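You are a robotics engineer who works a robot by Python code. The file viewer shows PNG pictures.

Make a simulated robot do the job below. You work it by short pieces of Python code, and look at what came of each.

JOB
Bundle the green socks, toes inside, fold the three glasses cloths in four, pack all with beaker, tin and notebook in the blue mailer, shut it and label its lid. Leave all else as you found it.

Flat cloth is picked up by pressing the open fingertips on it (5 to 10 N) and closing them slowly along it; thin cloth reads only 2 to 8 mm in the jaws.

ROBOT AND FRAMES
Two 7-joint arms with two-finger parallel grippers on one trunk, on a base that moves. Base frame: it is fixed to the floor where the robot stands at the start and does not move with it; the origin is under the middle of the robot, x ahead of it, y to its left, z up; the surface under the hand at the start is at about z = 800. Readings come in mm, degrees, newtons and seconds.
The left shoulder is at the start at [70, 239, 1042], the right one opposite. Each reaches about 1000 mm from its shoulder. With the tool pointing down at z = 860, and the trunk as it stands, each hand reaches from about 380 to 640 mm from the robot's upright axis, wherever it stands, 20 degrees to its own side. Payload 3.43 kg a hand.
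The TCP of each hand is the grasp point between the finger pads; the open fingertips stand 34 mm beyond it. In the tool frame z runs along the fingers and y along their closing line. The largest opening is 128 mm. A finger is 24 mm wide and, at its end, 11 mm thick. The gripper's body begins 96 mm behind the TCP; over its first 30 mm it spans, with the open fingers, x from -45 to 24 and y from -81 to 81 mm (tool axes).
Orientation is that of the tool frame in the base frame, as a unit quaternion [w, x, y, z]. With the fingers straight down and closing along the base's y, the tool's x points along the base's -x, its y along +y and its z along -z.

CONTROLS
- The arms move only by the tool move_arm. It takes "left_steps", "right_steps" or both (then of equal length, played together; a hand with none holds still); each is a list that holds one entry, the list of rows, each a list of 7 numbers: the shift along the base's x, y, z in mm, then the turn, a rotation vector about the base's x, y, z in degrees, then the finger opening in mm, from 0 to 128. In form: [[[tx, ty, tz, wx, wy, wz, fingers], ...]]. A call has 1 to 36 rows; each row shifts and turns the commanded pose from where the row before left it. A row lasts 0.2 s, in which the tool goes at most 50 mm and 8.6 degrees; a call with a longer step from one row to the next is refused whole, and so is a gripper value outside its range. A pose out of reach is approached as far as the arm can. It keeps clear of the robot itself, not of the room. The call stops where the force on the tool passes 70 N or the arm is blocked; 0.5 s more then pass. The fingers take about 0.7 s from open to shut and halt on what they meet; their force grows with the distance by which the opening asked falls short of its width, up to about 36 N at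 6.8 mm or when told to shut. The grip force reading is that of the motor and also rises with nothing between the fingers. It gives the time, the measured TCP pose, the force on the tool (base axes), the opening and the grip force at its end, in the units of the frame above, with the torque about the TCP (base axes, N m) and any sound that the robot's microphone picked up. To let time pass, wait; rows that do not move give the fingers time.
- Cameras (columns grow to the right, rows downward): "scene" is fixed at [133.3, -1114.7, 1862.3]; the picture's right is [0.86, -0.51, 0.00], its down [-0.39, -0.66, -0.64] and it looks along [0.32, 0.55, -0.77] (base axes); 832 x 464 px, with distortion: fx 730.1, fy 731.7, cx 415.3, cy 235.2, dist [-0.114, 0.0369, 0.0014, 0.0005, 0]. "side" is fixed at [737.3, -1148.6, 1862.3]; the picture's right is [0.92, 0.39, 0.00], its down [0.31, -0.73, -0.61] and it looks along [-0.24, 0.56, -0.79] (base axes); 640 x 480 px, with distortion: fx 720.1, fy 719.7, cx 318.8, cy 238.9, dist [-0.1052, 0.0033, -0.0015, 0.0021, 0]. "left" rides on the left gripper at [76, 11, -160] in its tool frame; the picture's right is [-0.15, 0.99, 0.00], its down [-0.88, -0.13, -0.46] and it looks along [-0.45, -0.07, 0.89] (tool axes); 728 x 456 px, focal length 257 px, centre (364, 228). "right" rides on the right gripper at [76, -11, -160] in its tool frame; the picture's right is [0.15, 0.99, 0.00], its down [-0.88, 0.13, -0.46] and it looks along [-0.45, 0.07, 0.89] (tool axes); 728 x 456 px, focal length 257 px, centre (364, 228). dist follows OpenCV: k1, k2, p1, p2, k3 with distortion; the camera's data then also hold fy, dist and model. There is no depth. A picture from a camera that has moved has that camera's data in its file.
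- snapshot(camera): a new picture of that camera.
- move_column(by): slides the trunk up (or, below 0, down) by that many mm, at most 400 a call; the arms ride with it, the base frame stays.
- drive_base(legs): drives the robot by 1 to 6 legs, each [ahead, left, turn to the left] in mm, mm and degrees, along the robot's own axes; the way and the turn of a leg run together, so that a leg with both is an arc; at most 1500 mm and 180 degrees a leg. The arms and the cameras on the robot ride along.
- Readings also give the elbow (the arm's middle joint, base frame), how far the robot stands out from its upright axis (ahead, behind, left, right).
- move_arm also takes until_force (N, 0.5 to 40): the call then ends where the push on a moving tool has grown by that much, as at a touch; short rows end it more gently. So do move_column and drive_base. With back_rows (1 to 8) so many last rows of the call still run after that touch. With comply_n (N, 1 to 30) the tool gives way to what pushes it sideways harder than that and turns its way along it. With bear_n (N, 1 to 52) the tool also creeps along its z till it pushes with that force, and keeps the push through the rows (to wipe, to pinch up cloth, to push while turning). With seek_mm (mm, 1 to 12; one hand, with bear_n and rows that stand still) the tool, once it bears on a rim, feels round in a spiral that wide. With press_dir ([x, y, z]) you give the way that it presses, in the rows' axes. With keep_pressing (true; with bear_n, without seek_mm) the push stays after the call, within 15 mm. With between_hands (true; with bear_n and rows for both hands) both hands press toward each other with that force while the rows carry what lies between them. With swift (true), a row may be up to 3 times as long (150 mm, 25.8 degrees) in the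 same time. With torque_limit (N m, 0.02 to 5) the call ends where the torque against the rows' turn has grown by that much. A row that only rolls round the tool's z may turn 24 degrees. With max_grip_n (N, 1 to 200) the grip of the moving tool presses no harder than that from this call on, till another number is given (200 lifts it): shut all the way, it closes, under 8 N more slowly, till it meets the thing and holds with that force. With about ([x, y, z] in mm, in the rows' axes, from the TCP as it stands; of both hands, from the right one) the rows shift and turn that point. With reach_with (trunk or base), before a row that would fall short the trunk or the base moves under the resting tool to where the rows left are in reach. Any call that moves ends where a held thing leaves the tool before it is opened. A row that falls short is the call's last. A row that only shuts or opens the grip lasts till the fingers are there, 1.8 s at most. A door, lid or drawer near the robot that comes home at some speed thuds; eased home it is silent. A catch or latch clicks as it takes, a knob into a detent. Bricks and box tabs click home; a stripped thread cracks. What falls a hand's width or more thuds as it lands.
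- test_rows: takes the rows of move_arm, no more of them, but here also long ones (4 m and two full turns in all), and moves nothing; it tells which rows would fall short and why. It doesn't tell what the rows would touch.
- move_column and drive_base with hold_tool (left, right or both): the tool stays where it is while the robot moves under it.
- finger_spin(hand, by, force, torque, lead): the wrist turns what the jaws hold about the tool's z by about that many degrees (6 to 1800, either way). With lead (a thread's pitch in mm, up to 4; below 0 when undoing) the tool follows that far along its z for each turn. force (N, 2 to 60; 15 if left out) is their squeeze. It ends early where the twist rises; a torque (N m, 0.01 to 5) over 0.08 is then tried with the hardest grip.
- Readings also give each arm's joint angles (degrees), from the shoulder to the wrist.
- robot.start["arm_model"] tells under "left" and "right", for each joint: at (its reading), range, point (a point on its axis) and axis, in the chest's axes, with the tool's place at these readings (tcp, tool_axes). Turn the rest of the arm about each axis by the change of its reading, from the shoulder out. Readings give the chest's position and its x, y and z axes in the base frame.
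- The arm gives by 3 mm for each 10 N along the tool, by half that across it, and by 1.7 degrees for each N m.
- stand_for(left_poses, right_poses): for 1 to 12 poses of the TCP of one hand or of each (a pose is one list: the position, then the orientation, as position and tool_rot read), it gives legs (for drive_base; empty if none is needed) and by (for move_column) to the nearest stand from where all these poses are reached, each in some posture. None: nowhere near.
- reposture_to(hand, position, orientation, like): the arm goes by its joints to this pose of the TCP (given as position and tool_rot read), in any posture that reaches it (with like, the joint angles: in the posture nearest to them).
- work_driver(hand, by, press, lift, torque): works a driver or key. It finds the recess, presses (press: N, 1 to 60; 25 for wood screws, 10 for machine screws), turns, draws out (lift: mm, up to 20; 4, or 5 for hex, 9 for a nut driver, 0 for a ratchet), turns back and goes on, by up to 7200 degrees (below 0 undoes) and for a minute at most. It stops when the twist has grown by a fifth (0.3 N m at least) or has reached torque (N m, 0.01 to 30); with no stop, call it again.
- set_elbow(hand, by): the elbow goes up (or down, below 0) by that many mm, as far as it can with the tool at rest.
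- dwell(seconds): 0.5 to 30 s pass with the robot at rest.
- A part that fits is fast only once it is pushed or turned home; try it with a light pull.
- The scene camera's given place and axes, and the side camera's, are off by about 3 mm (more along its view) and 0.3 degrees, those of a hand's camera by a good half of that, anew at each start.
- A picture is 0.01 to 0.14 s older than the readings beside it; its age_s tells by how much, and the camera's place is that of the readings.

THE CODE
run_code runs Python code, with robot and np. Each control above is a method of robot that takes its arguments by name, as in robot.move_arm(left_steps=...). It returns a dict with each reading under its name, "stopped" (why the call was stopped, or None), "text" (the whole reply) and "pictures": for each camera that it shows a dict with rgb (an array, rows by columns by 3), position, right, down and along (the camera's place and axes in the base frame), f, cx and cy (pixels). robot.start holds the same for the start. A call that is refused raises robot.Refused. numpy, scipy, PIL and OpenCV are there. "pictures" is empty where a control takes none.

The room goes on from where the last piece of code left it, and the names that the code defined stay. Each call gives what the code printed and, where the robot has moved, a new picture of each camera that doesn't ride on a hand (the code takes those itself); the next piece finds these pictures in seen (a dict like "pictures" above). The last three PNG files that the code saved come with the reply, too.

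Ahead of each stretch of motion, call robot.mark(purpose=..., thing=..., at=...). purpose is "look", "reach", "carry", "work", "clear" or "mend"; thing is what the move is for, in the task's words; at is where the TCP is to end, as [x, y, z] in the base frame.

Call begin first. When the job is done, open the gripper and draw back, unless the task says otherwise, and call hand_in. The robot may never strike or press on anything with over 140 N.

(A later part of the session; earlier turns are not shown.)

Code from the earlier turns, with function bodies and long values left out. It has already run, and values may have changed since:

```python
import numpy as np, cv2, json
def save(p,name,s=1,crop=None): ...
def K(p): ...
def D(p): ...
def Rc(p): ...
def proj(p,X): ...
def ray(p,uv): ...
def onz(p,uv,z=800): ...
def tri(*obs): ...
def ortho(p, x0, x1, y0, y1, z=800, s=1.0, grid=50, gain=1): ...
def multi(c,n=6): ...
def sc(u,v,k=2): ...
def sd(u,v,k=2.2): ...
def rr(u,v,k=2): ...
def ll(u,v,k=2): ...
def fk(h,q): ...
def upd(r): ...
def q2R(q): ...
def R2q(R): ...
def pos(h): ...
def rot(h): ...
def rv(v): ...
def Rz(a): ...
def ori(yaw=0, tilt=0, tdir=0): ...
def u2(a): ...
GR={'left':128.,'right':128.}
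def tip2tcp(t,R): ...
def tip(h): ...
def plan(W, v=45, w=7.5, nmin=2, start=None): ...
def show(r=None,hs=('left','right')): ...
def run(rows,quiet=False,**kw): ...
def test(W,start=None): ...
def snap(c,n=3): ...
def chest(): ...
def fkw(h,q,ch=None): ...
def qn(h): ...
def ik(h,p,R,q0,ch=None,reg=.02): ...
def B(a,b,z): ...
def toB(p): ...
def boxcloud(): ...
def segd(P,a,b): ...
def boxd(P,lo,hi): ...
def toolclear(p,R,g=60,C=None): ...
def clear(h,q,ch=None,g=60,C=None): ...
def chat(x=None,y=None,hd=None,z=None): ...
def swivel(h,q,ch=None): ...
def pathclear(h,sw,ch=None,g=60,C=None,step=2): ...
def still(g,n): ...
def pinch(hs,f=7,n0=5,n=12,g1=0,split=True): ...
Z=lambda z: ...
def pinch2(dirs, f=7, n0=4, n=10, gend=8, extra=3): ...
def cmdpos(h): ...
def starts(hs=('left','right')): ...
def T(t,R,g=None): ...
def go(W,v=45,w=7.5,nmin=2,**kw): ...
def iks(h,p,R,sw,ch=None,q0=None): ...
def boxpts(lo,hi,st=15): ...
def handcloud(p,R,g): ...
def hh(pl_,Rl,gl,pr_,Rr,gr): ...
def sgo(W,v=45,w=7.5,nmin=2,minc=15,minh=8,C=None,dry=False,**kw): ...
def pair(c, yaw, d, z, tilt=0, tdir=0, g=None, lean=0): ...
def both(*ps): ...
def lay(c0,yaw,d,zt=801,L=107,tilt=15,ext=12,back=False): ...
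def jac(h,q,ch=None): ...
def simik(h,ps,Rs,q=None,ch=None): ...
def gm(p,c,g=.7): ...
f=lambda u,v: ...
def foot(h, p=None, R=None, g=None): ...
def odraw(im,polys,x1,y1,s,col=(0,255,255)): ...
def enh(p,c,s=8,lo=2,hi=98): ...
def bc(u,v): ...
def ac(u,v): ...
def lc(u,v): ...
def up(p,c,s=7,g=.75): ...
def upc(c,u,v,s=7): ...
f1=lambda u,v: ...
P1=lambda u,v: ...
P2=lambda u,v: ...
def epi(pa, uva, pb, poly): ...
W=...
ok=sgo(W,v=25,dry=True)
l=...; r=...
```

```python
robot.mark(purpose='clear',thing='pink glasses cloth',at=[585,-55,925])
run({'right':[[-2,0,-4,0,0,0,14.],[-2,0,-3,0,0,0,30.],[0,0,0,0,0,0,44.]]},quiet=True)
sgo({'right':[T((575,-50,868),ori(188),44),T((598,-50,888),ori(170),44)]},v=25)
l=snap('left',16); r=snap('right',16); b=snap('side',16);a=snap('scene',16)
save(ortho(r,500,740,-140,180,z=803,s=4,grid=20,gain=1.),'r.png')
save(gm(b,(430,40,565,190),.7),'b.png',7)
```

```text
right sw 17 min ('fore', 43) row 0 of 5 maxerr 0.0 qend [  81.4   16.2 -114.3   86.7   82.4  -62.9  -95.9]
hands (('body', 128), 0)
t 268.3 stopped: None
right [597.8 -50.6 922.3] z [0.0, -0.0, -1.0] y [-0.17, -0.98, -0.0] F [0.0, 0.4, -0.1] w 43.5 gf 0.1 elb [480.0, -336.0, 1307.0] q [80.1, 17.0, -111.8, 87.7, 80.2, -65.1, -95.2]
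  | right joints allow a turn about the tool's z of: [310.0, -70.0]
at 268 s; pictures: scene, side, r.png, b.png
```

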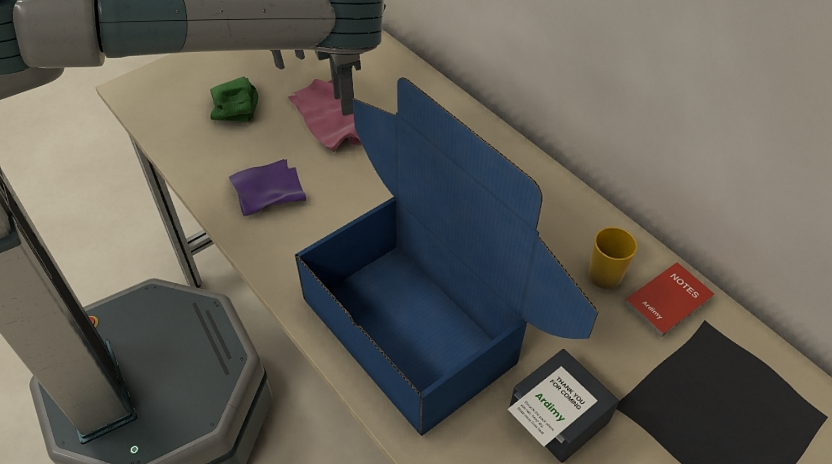

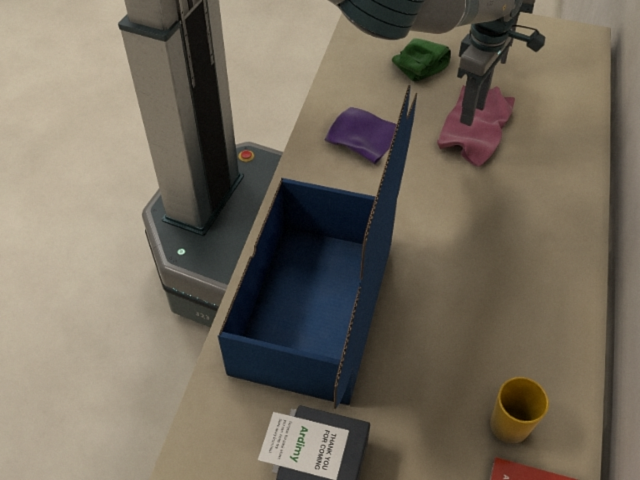

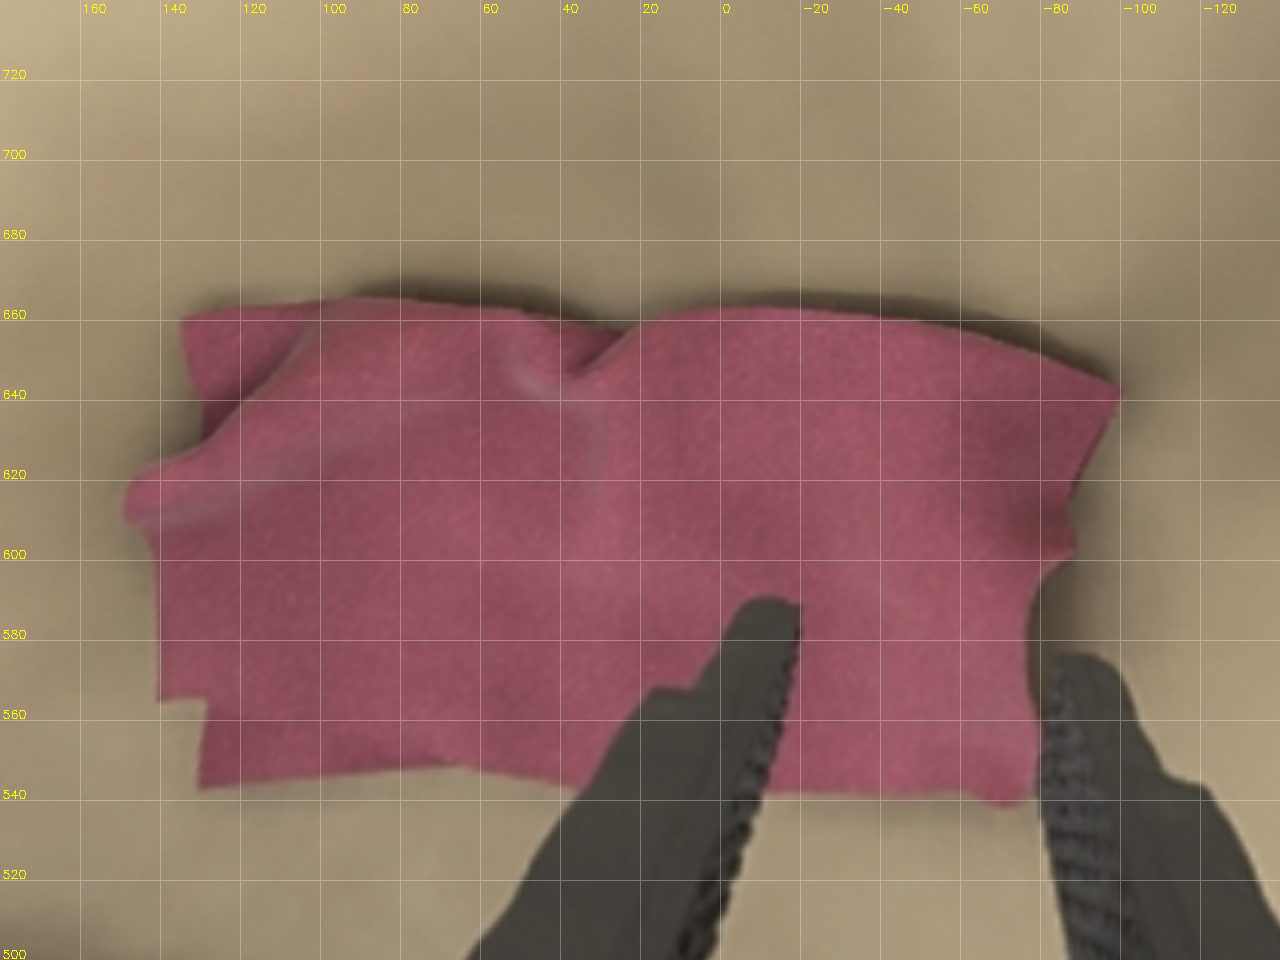

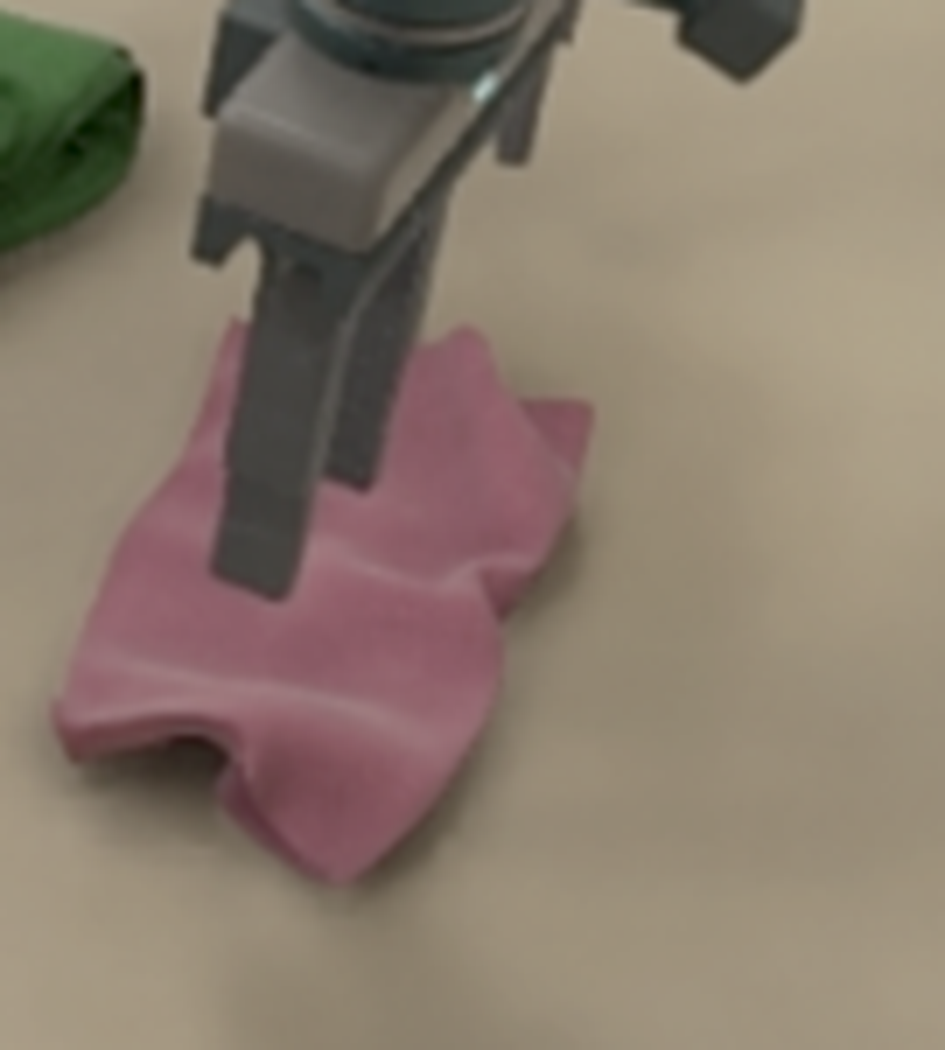

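```python
b=snap('side',40);a=snap('scene',40);r=snap('right',20)
save(gm(b,(432,125,492,172),.7),'b.png',16)
save(gm(a,(310,115,370,160),.7),'a.png',16)
save(gm(r,(300,120,440,260),.8),'r.png',7)
```

```text
at 268 s; pictures: b.png, a.png, r.png
```

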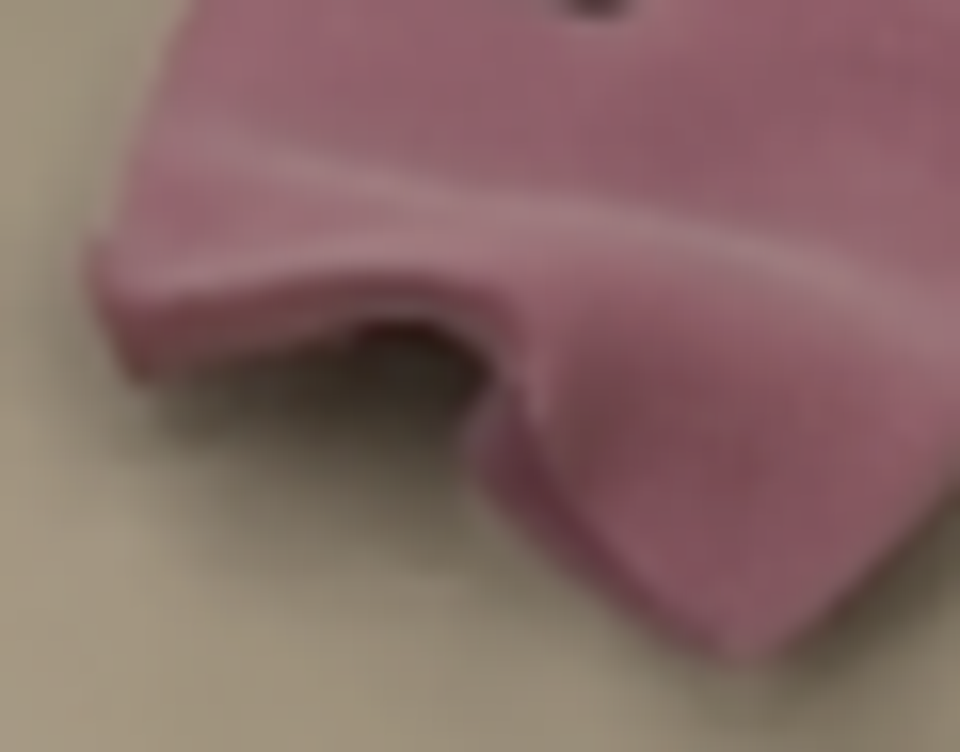

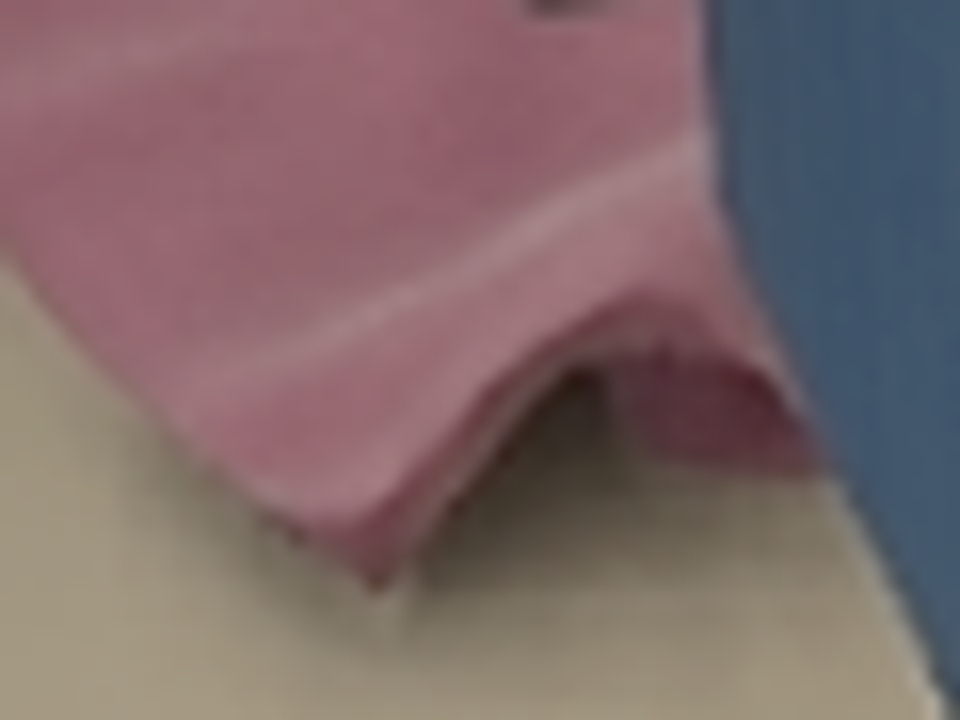

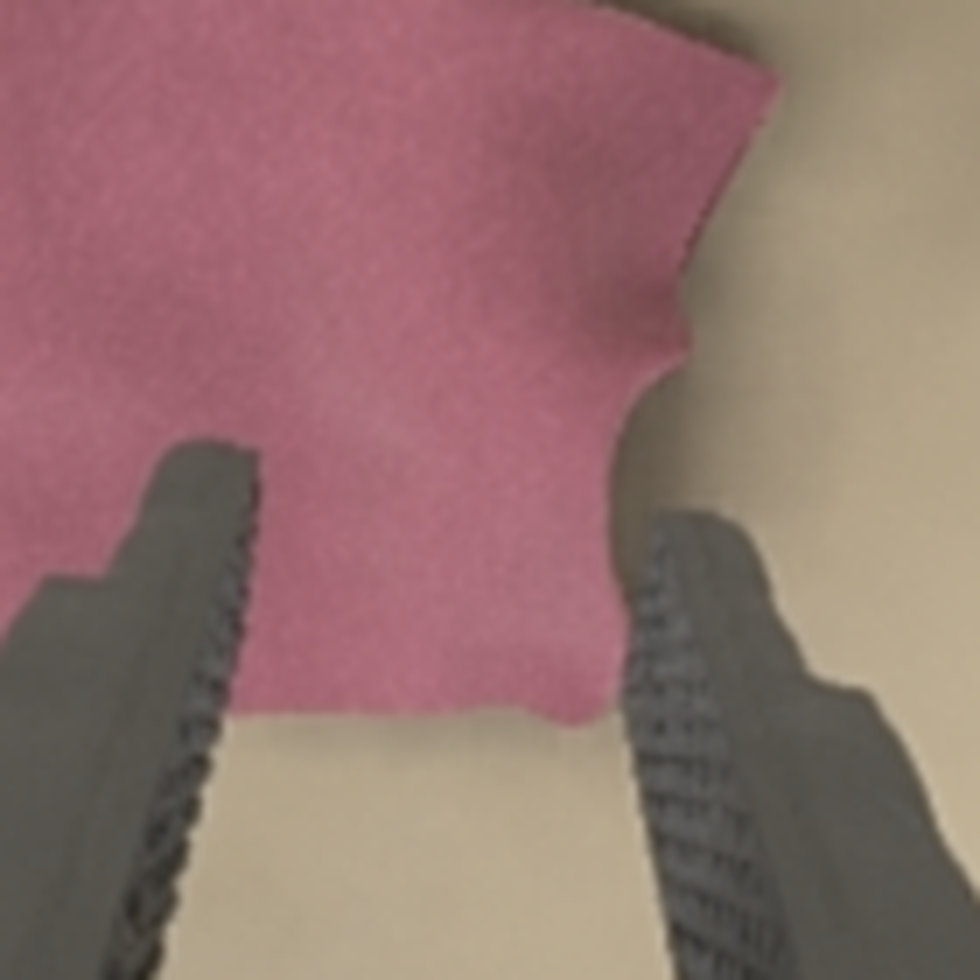

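```python
print(swivel('right',qn('right')))
Rr=ori(160,3.5,70)
W={'right':[T((628,-90,850),ori(163,2,70),46),T((633,-95.5,808),Rr,46)]}
print(sgo(W,v=30,dry=True));pathclear('right',6)
im=ortho(r,560,700,-140,0,z=803,s=6,grid=20,gain=1.)
save(odraw(im,foot('right',*W['right'][-1]),700,0,6),'o.png')
```

```text
14.250998399012845
right sw 14 min ('fore', 2) row 5 of 5 maxerr 0.0 qend [  72.    19.3 -111.2   74.8   79.5  -56.4  -98.6]
hands (('body', 131), 0)
False
right sw 6 min ('fore', -2) row 4 of 6 maxerr 0.0 qend [  67.5   20.6 -102.7   74.8   74.2  -61.8 -100. ]
at 268 s; pictures: scene, side, o.png
```

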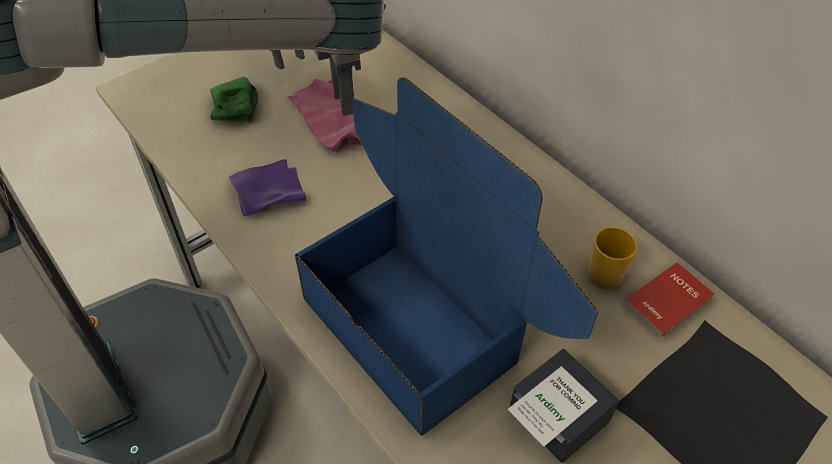

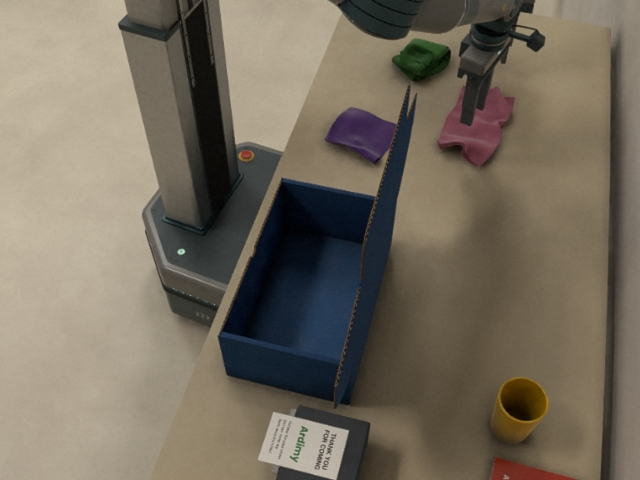

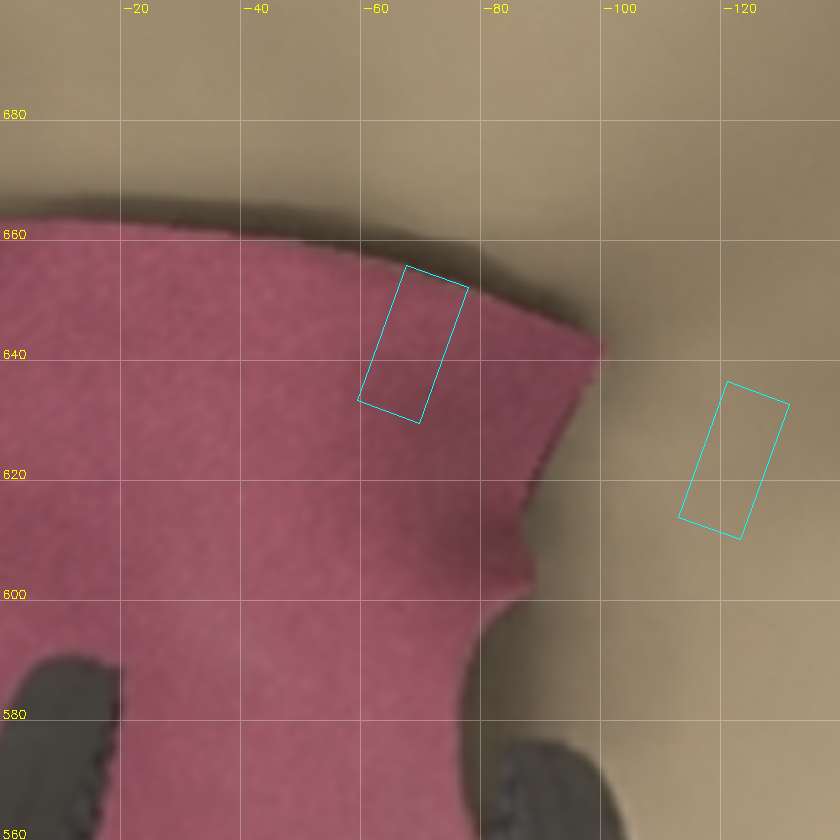

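```python
Rl=ori(-174,3.5,-84)
W={'left':[T((625,170,848),ori(-130,6,-82),42),T((651,139,825),Rl,42)],
   'right':[T((565,-70,930),ori(135),44),T((520,-90,985),ori(95),44)]}
ok=sgo(W,v=40,dry=True);pathclear('right',6)
if ok:
    robot.mark(purpose='mend',thing='pink glasses cloth',at=[651,141,859])
    sgo(W,v=40)
    l=snap('left',16)
    im=ortho(l,520,700,20,200,z=803,s=5,grid=20,gain=1.2)
    save(odraw(im,foot('left',*T((651,137,801),Rl,42)),700,200,5),'o.png')
```

```text
left sw 15 min ('body', 330) row 14 of 14 maxerr 0.0 qend [  73.9   22.6 -110.9   73.7   83.7  -57.3 -118.9]
right sw 14 min ('fore', 53) row 0 of 14 maxerr 0.0 qend [  88.8   26.9 -110.7  111.5   80.8  -70.6   -8.6]
hands (('body', 94), 10)
right sw 6 min ('fore', 32) row 0 of 15 maxerr 0.0 qend [  82.3   28.6 -102.   111.5   77.7  -77.9  -10. ]
left sw 15 min ('body', 330) row 14 of 14 maxerr 0.0 qend [  73.9   22.6 -110.9   73.7   83.7  -57.3 -118.9]
right sw 14 min ('fore', 53) row 0 of 14 maxerr 0.0 qend [  88.8   26.9 -110.7  111.5   80.8  -70.6   -8.6]
hands (('body', 94), 10)
t 271.7 stopped: None
left [651.1 141.1 859. ] z [0.0, -0.06, -1.0] y [0.1, -0.99, 0.06] F [-1.2, 0.2, 0.0] w 40.9 gf 0.1 elb [461.0, 376.0, 1276.0] q [75.3, 22.5, -113.3, 74.3, 85.2, -55.7, -118.5]
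right [ 520.5  -90.  1018.3] z [0.0, 0.0, -1.0] y [-1.0, -0.09, -0.0] F [0.7, 0.1, -0.7] w 43.5 gf 0.2 elb [462.0, -411.0, 1350.0] q [85.3, 27.7, -105.9, 112.1, 78.6, -75.0, -8.4]
  | left joints allow a turn about the tool's z of: [50.0, -290.0]
  | right joints allow a turn about the tool's z of: [190.0, -160.0]
at 272 s; pictures: scene, side, o.png
```

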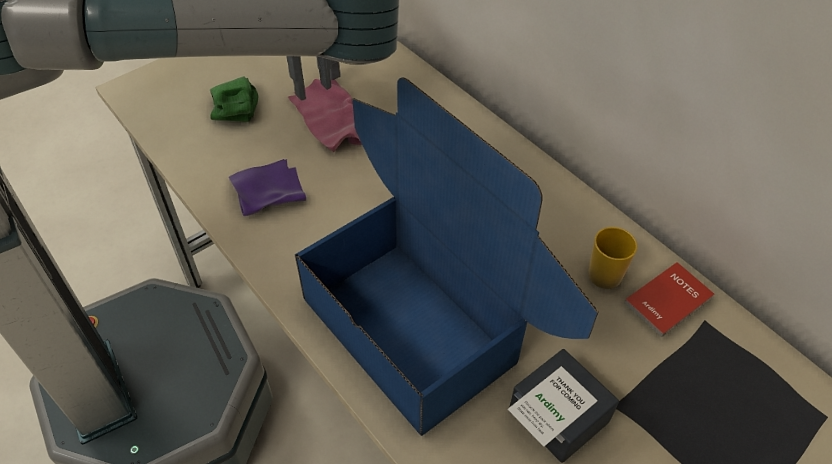

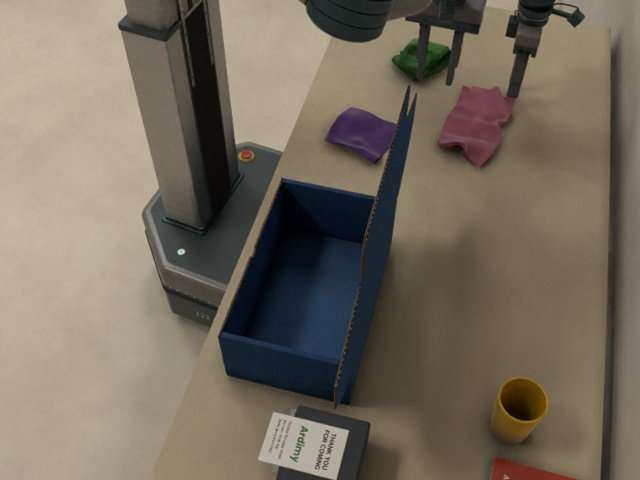

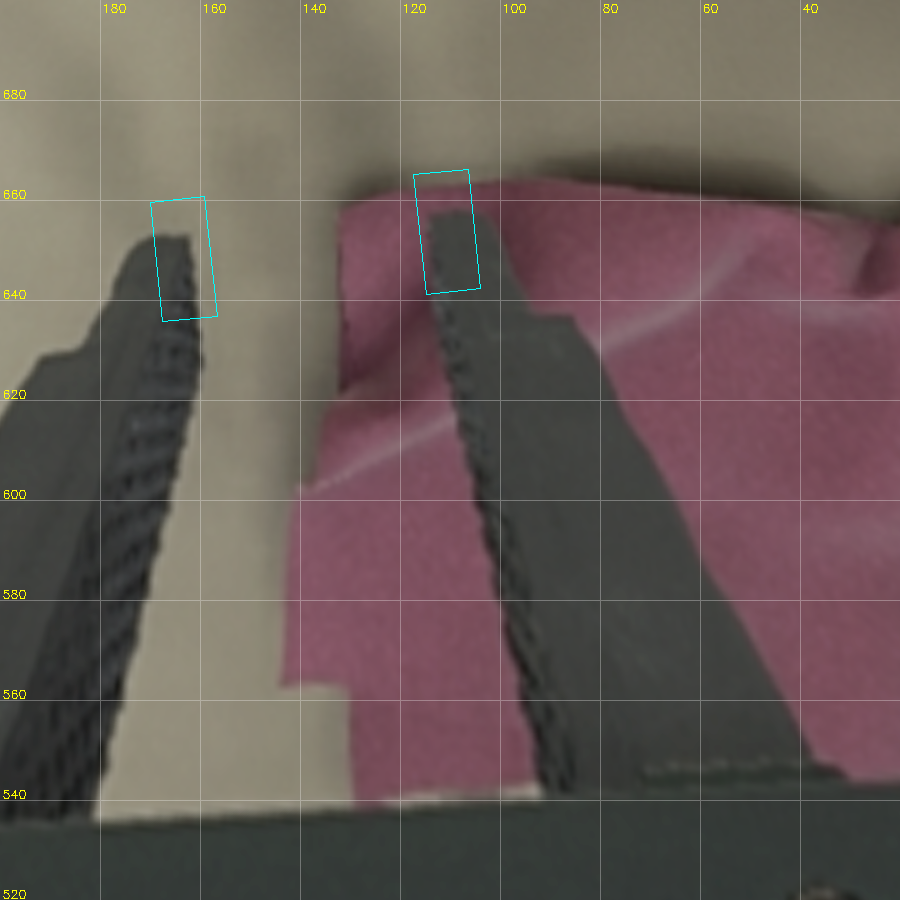

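```python
def scoop(dirs,f=7,n0=3,n=8,gend=8,ramp=2.5,keep=.95,extra=3,**kw):
    # dirs: {hand: compass direction from the outer to the inner finger}; the inner finger stays, the outer is kept down
    rows={}
    for h,a in dirs.items():
        d=u2(a);g0=GR[h];gs=np.linspace(g0,gend,n+1)[1:]
        ax=np.array([d[1],-d[0],0])*ramp/n
        st=d*(g0-gend)/2/n*keep-np.cross(np.radians(ax),[0,0,-34.])*np.array([1,1,0])
        rows[h]=still(g0,n0)+[[*map(float,st),*map(float,ax),float(g)] for g in gs]+still(0,extra)
    r=run(rows,bear_n=f,**kw)
    if r['stopped'] and 'left the tool' in r['stopped']: r=run({h:still(0,3) for h in dirs})
    return r
robot.mark(purpose='mend',thing='pink glasses cloth',at=[649,116,836])
Rl=ori(-178,3.5,-88)
go({'left':[T((649,126,803.5),Rl,34)]},v=20,quiet=True)
r=scoop({'left':-88})
l=snap('left',10);save(gm(l,(250,100,500,300),.7),'l.png',4.5)
```

```text
t 277.0 stopped: None
left [649.5 116.6 835.5] z [0.01, -0.1, -0.99] y [0.04, -0.99, 0.1] F [0.0, 1.0, 6.7] w 1.9 gf 32.0 elb [461.0, 357.0, 1257.0] q [72.7, 19.9, -113.1, 70.8, 86.0, -52.7, -123.4]
  | left_mean force: [-0.1, 1.17, 6.63]
  | right_mean force: [0.62, 0.19, -0.41]
  | left joints allow a turn about the tool's z of: [40.0, -300.0]
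at 277 s; pictures: scene, side, l.png
```

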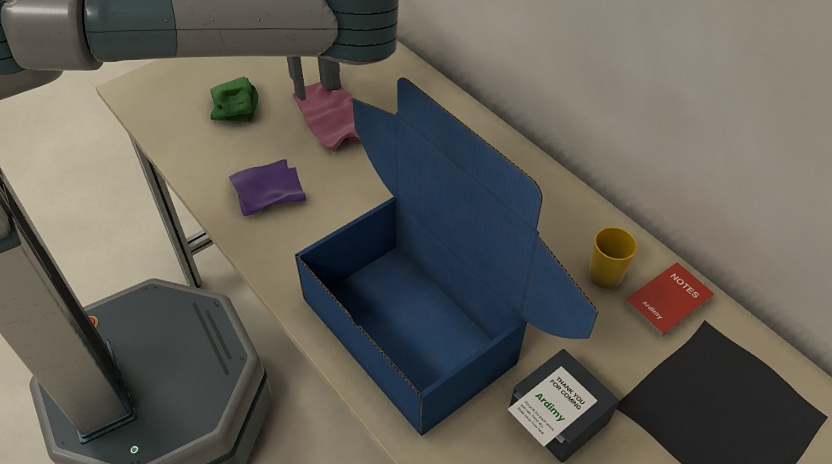

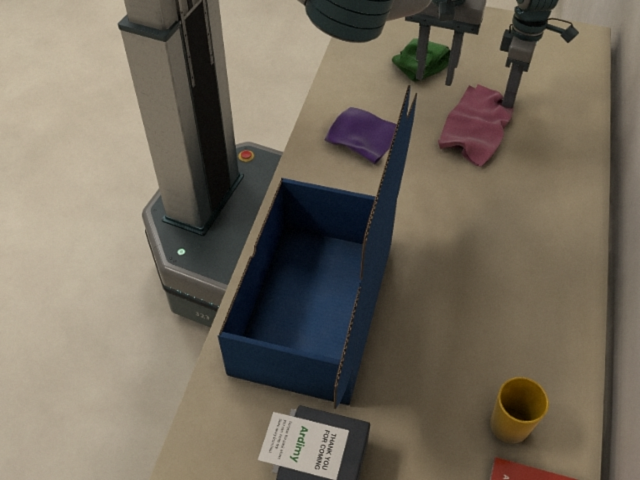

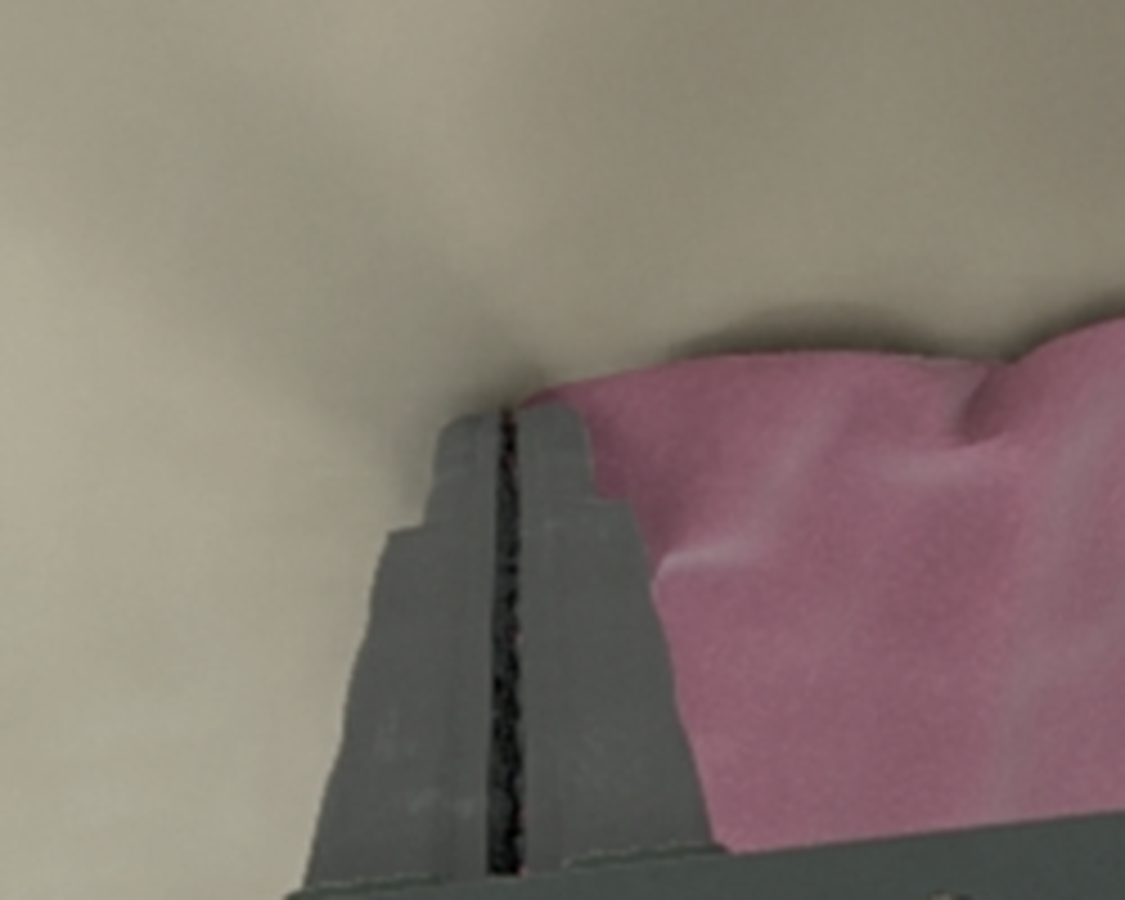

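```python
robot.mark(purpose='mend',thing='pink glasses cloth',at=[570,140,1100])
W={'left':[T((645,112,880),ori(-174,3,-88),0),T((615,115,1000),ori(-140),0),T((570,140,1066),ori(-90),0)]}
sgo(W,v=42)
l=snap('left',16); r=snap('right',16); b=snap('side',16);a=snap('scene',16)
save(gm(l,(200,100,520,310),.7),'l.png',3.5)
save(gm(a,(240,0,400,140),.7),'a.png',7)
save(gm(b,(420,0,555,150),.7),'b.png',7)
```

```text
left sw 17 min ('body', 295) row 4 of 15 maxerr 0.0 qend [  99.    31.5 -111.2  107.4   92.5  -72.1  -15.9]
hands (('body', 64), 6)
t 280.5 stopped: None
left [ 569.3  140.8 1098.7] z [-0.0, 0.0, -1.0] y [1.0, 0.0, 0.0] F [-0.4, -0.6, -0.6] w 1.9 gf 31.9 elb [446.0, 442.0, 1435.0] q [98.2, 32.3, -110.0, 108.4, 91.5, -73.1, -15.2]
  | left joints allow a turn about the tool's z of: [150.0, -190.0]
at 284 s; pictures: scene, side, l.png, a.png, b.png
```

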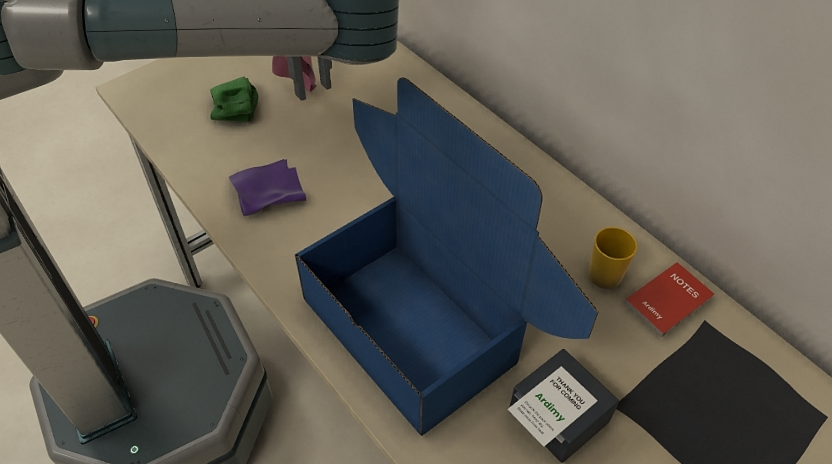

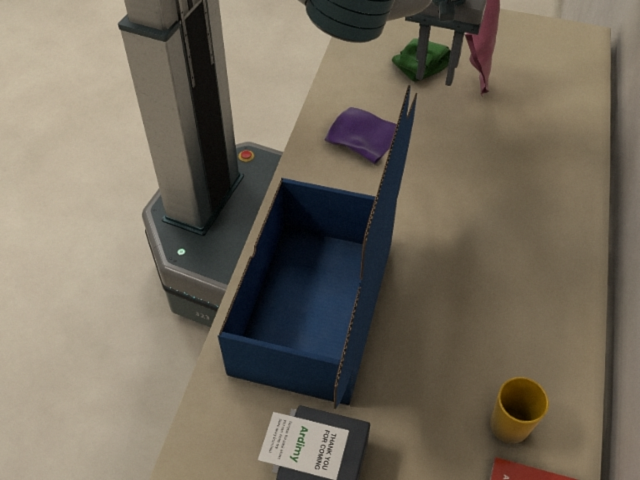

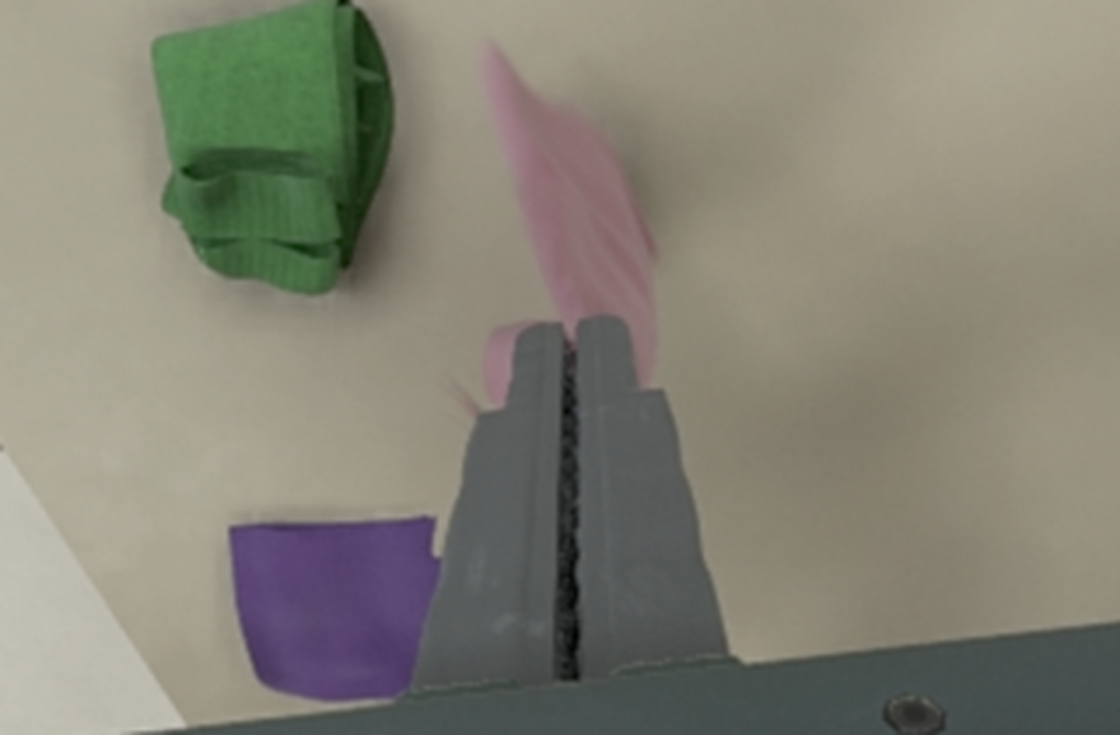

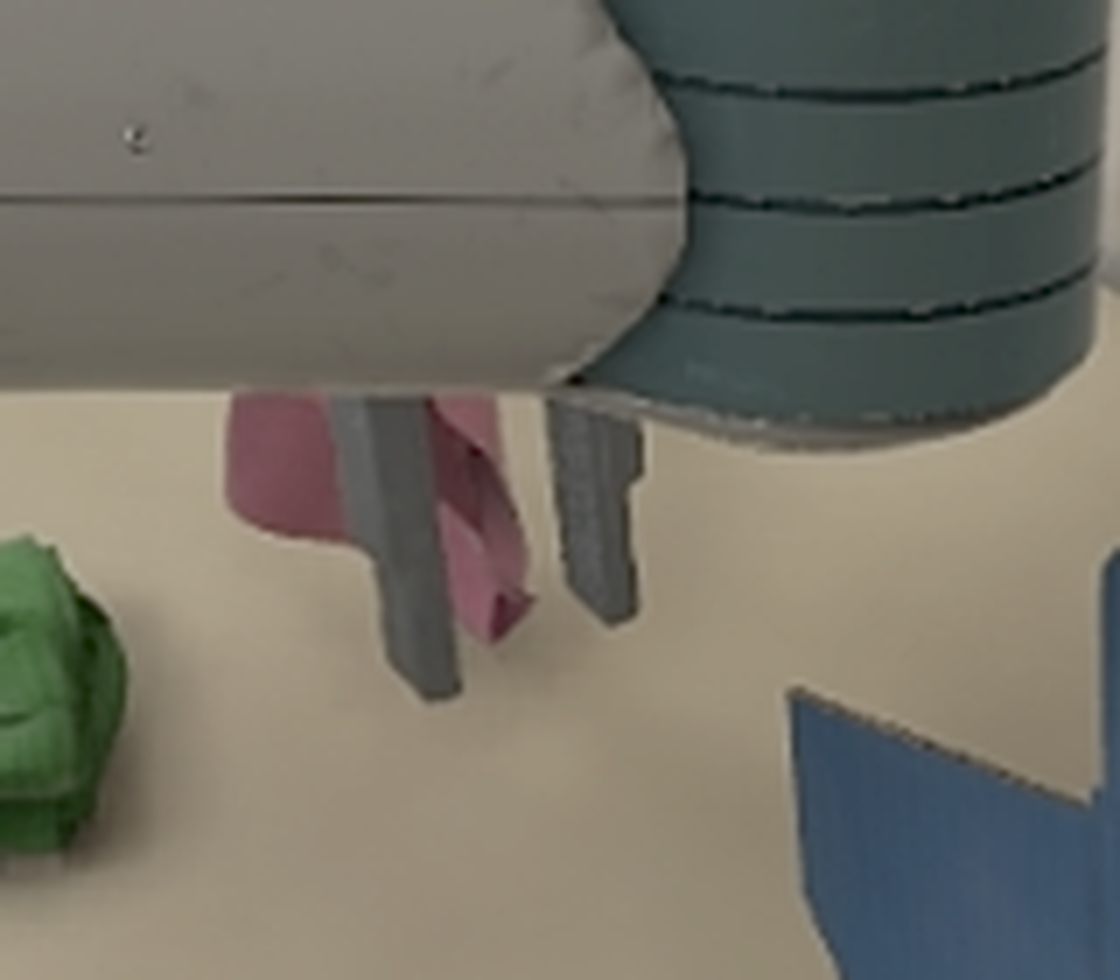

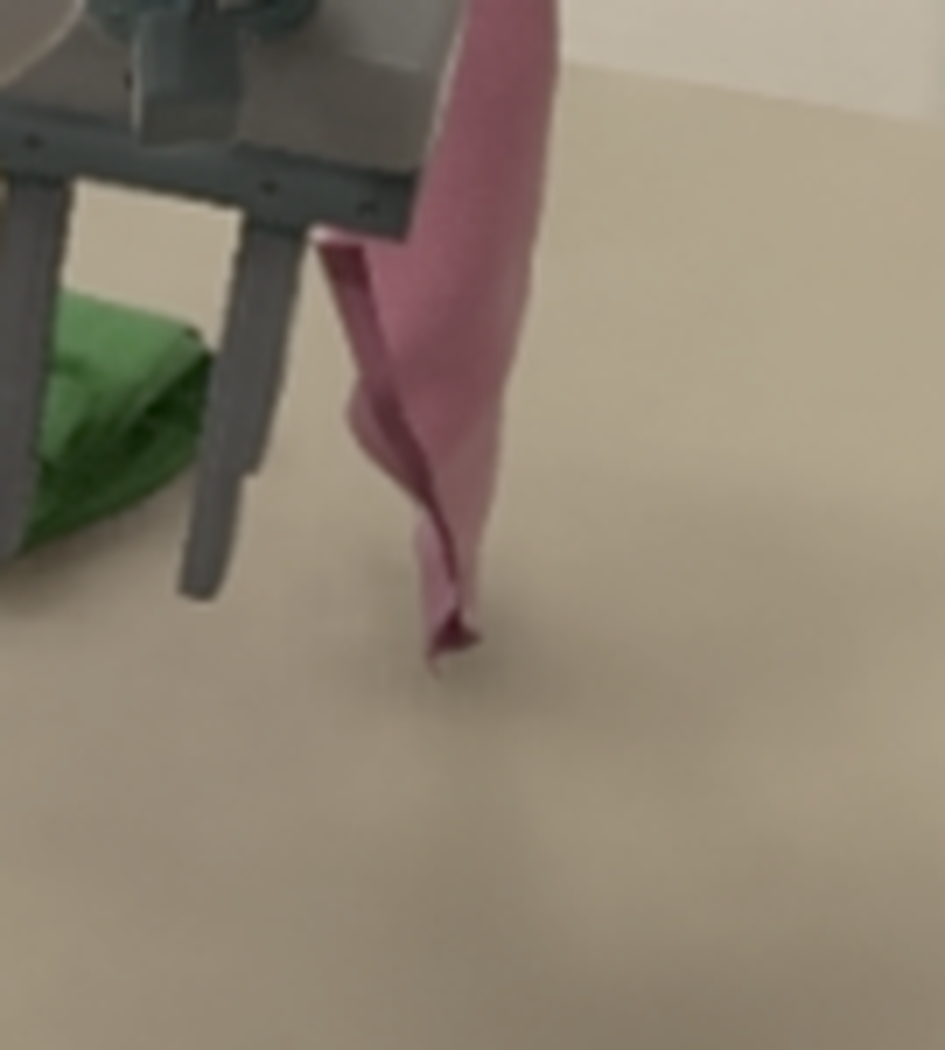

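```python
l=snap('left',16); r=snap('right',16); b=snap('side',16)
save(gm(l,(290,100,410,260),.7),'l.png',6)
save(gm(r,(280,180,520,310),.8),'r.png',5)
bb=lambda u,v:np.array([420+(u+.5)/7-.5,(v+.5)/7-.5])
d=ray(b,bb(318,240));
for z in (960,980,1000,1020): 
    X=onz(b,bb(318,240),z);print(z,np.round(X),np.round(np.linalg.norm(X-tip('left'))),np.round((proj(l,X)[0]-[290,100])*6))
```

```text
960 [531. 106. 960.] 117.0 [279. 614.]
980 [535.  78. 980.] 111.0 [318. 774.]
1000 [ 540.   50. 1000.] 115.0 [359. 940.]
1020 [ 545.   22. 1020.] 129.0 [ 402. 1111.]
at 284 s; pictures: l.png, r.png
```

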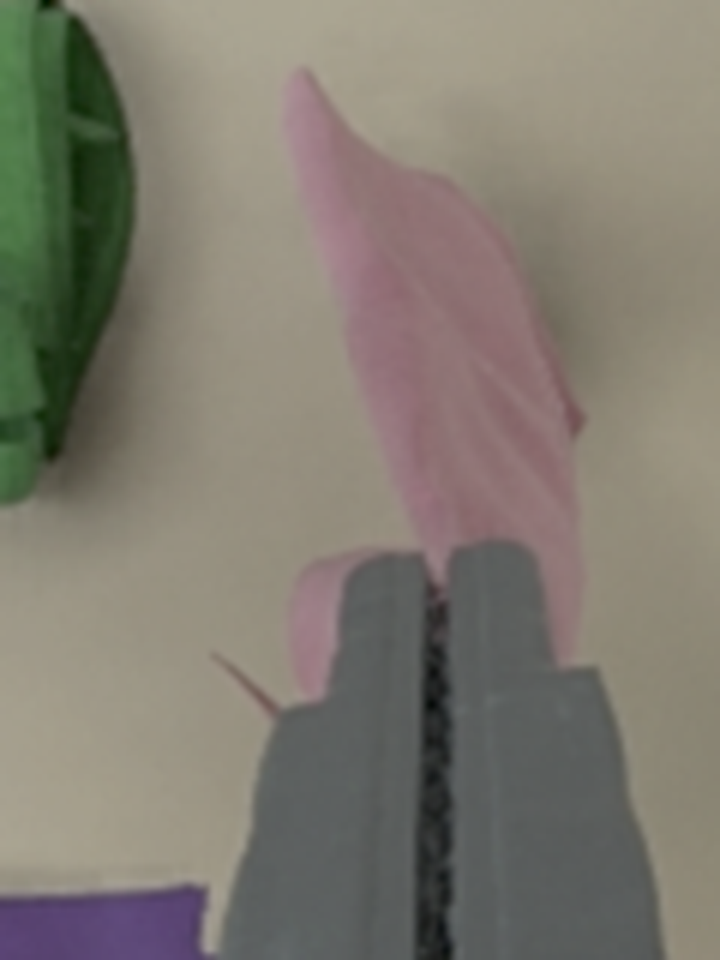

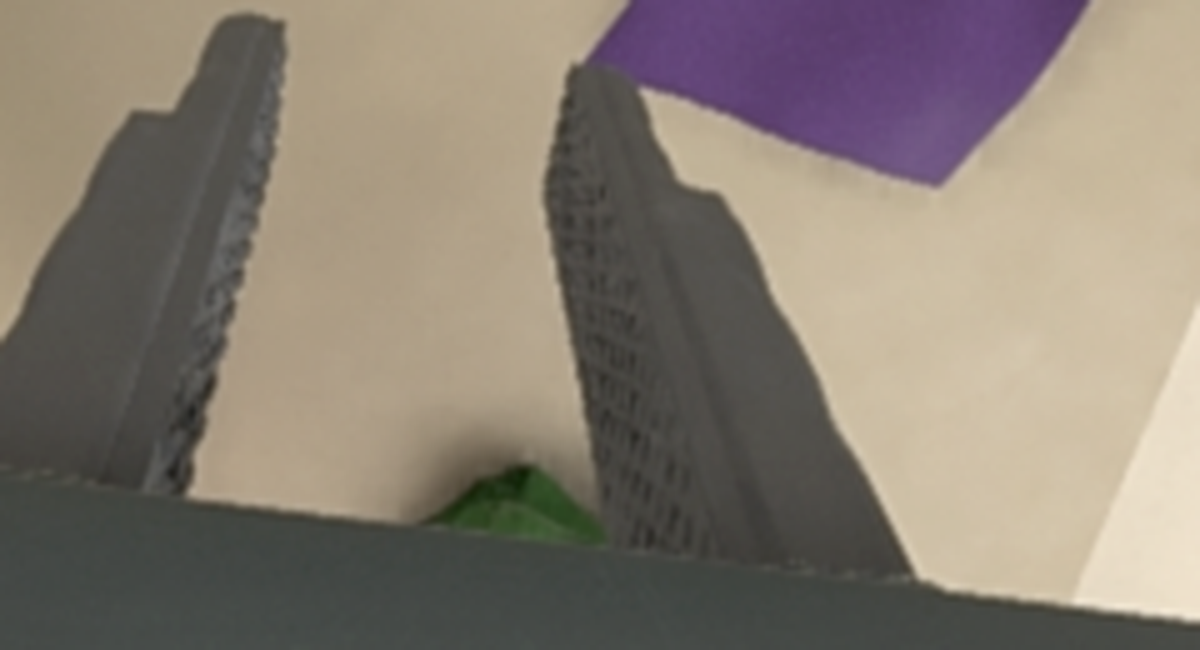

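```python
robot.mark(purpose='mend',thing='pink glasses cloth',at=[535,0,1030])
r0=r;l0=l
sgo({'right':[T((535,20,1005),ori(90,38,90),90)]},v=35)
r=snap('right',20); b=snap('side',16);a=snap('scene',16)
cr=(290,130,440,310);save(up(r,cr,6),'r.png')
save(gm(a,(240,0,400,140),.7),'a.png',7)
save(gm(b,(420,0,555,150),.7),'b.png',7)
```

```text
right sw 9 min ('fore', 45) row 7 of 7 maxerr 0.0 qend [  81.    34.2 -105.8  109.1   87.9  -36.1  -19.5]
hands (('fing', 112), 7)
t 286.4 stopped: None
right [ 534.6    0.5 1031.8] z [-0.0, 0.61, -0.79] y [-1.0, -0.0, 0.0] F [0.7, 0.3, -1.0] w 90.5 gf 0.1 elb [421.0, -459.0, 1277.0] q [72.2, 35.1, -93.5, 109.6, 83.4, -45.8, -19.6]
  | right joints allow a turn about the tool's z of: [190.0, -150.0]
at 286 s; pictures: scene, side, r.png, a.png, b.png
```

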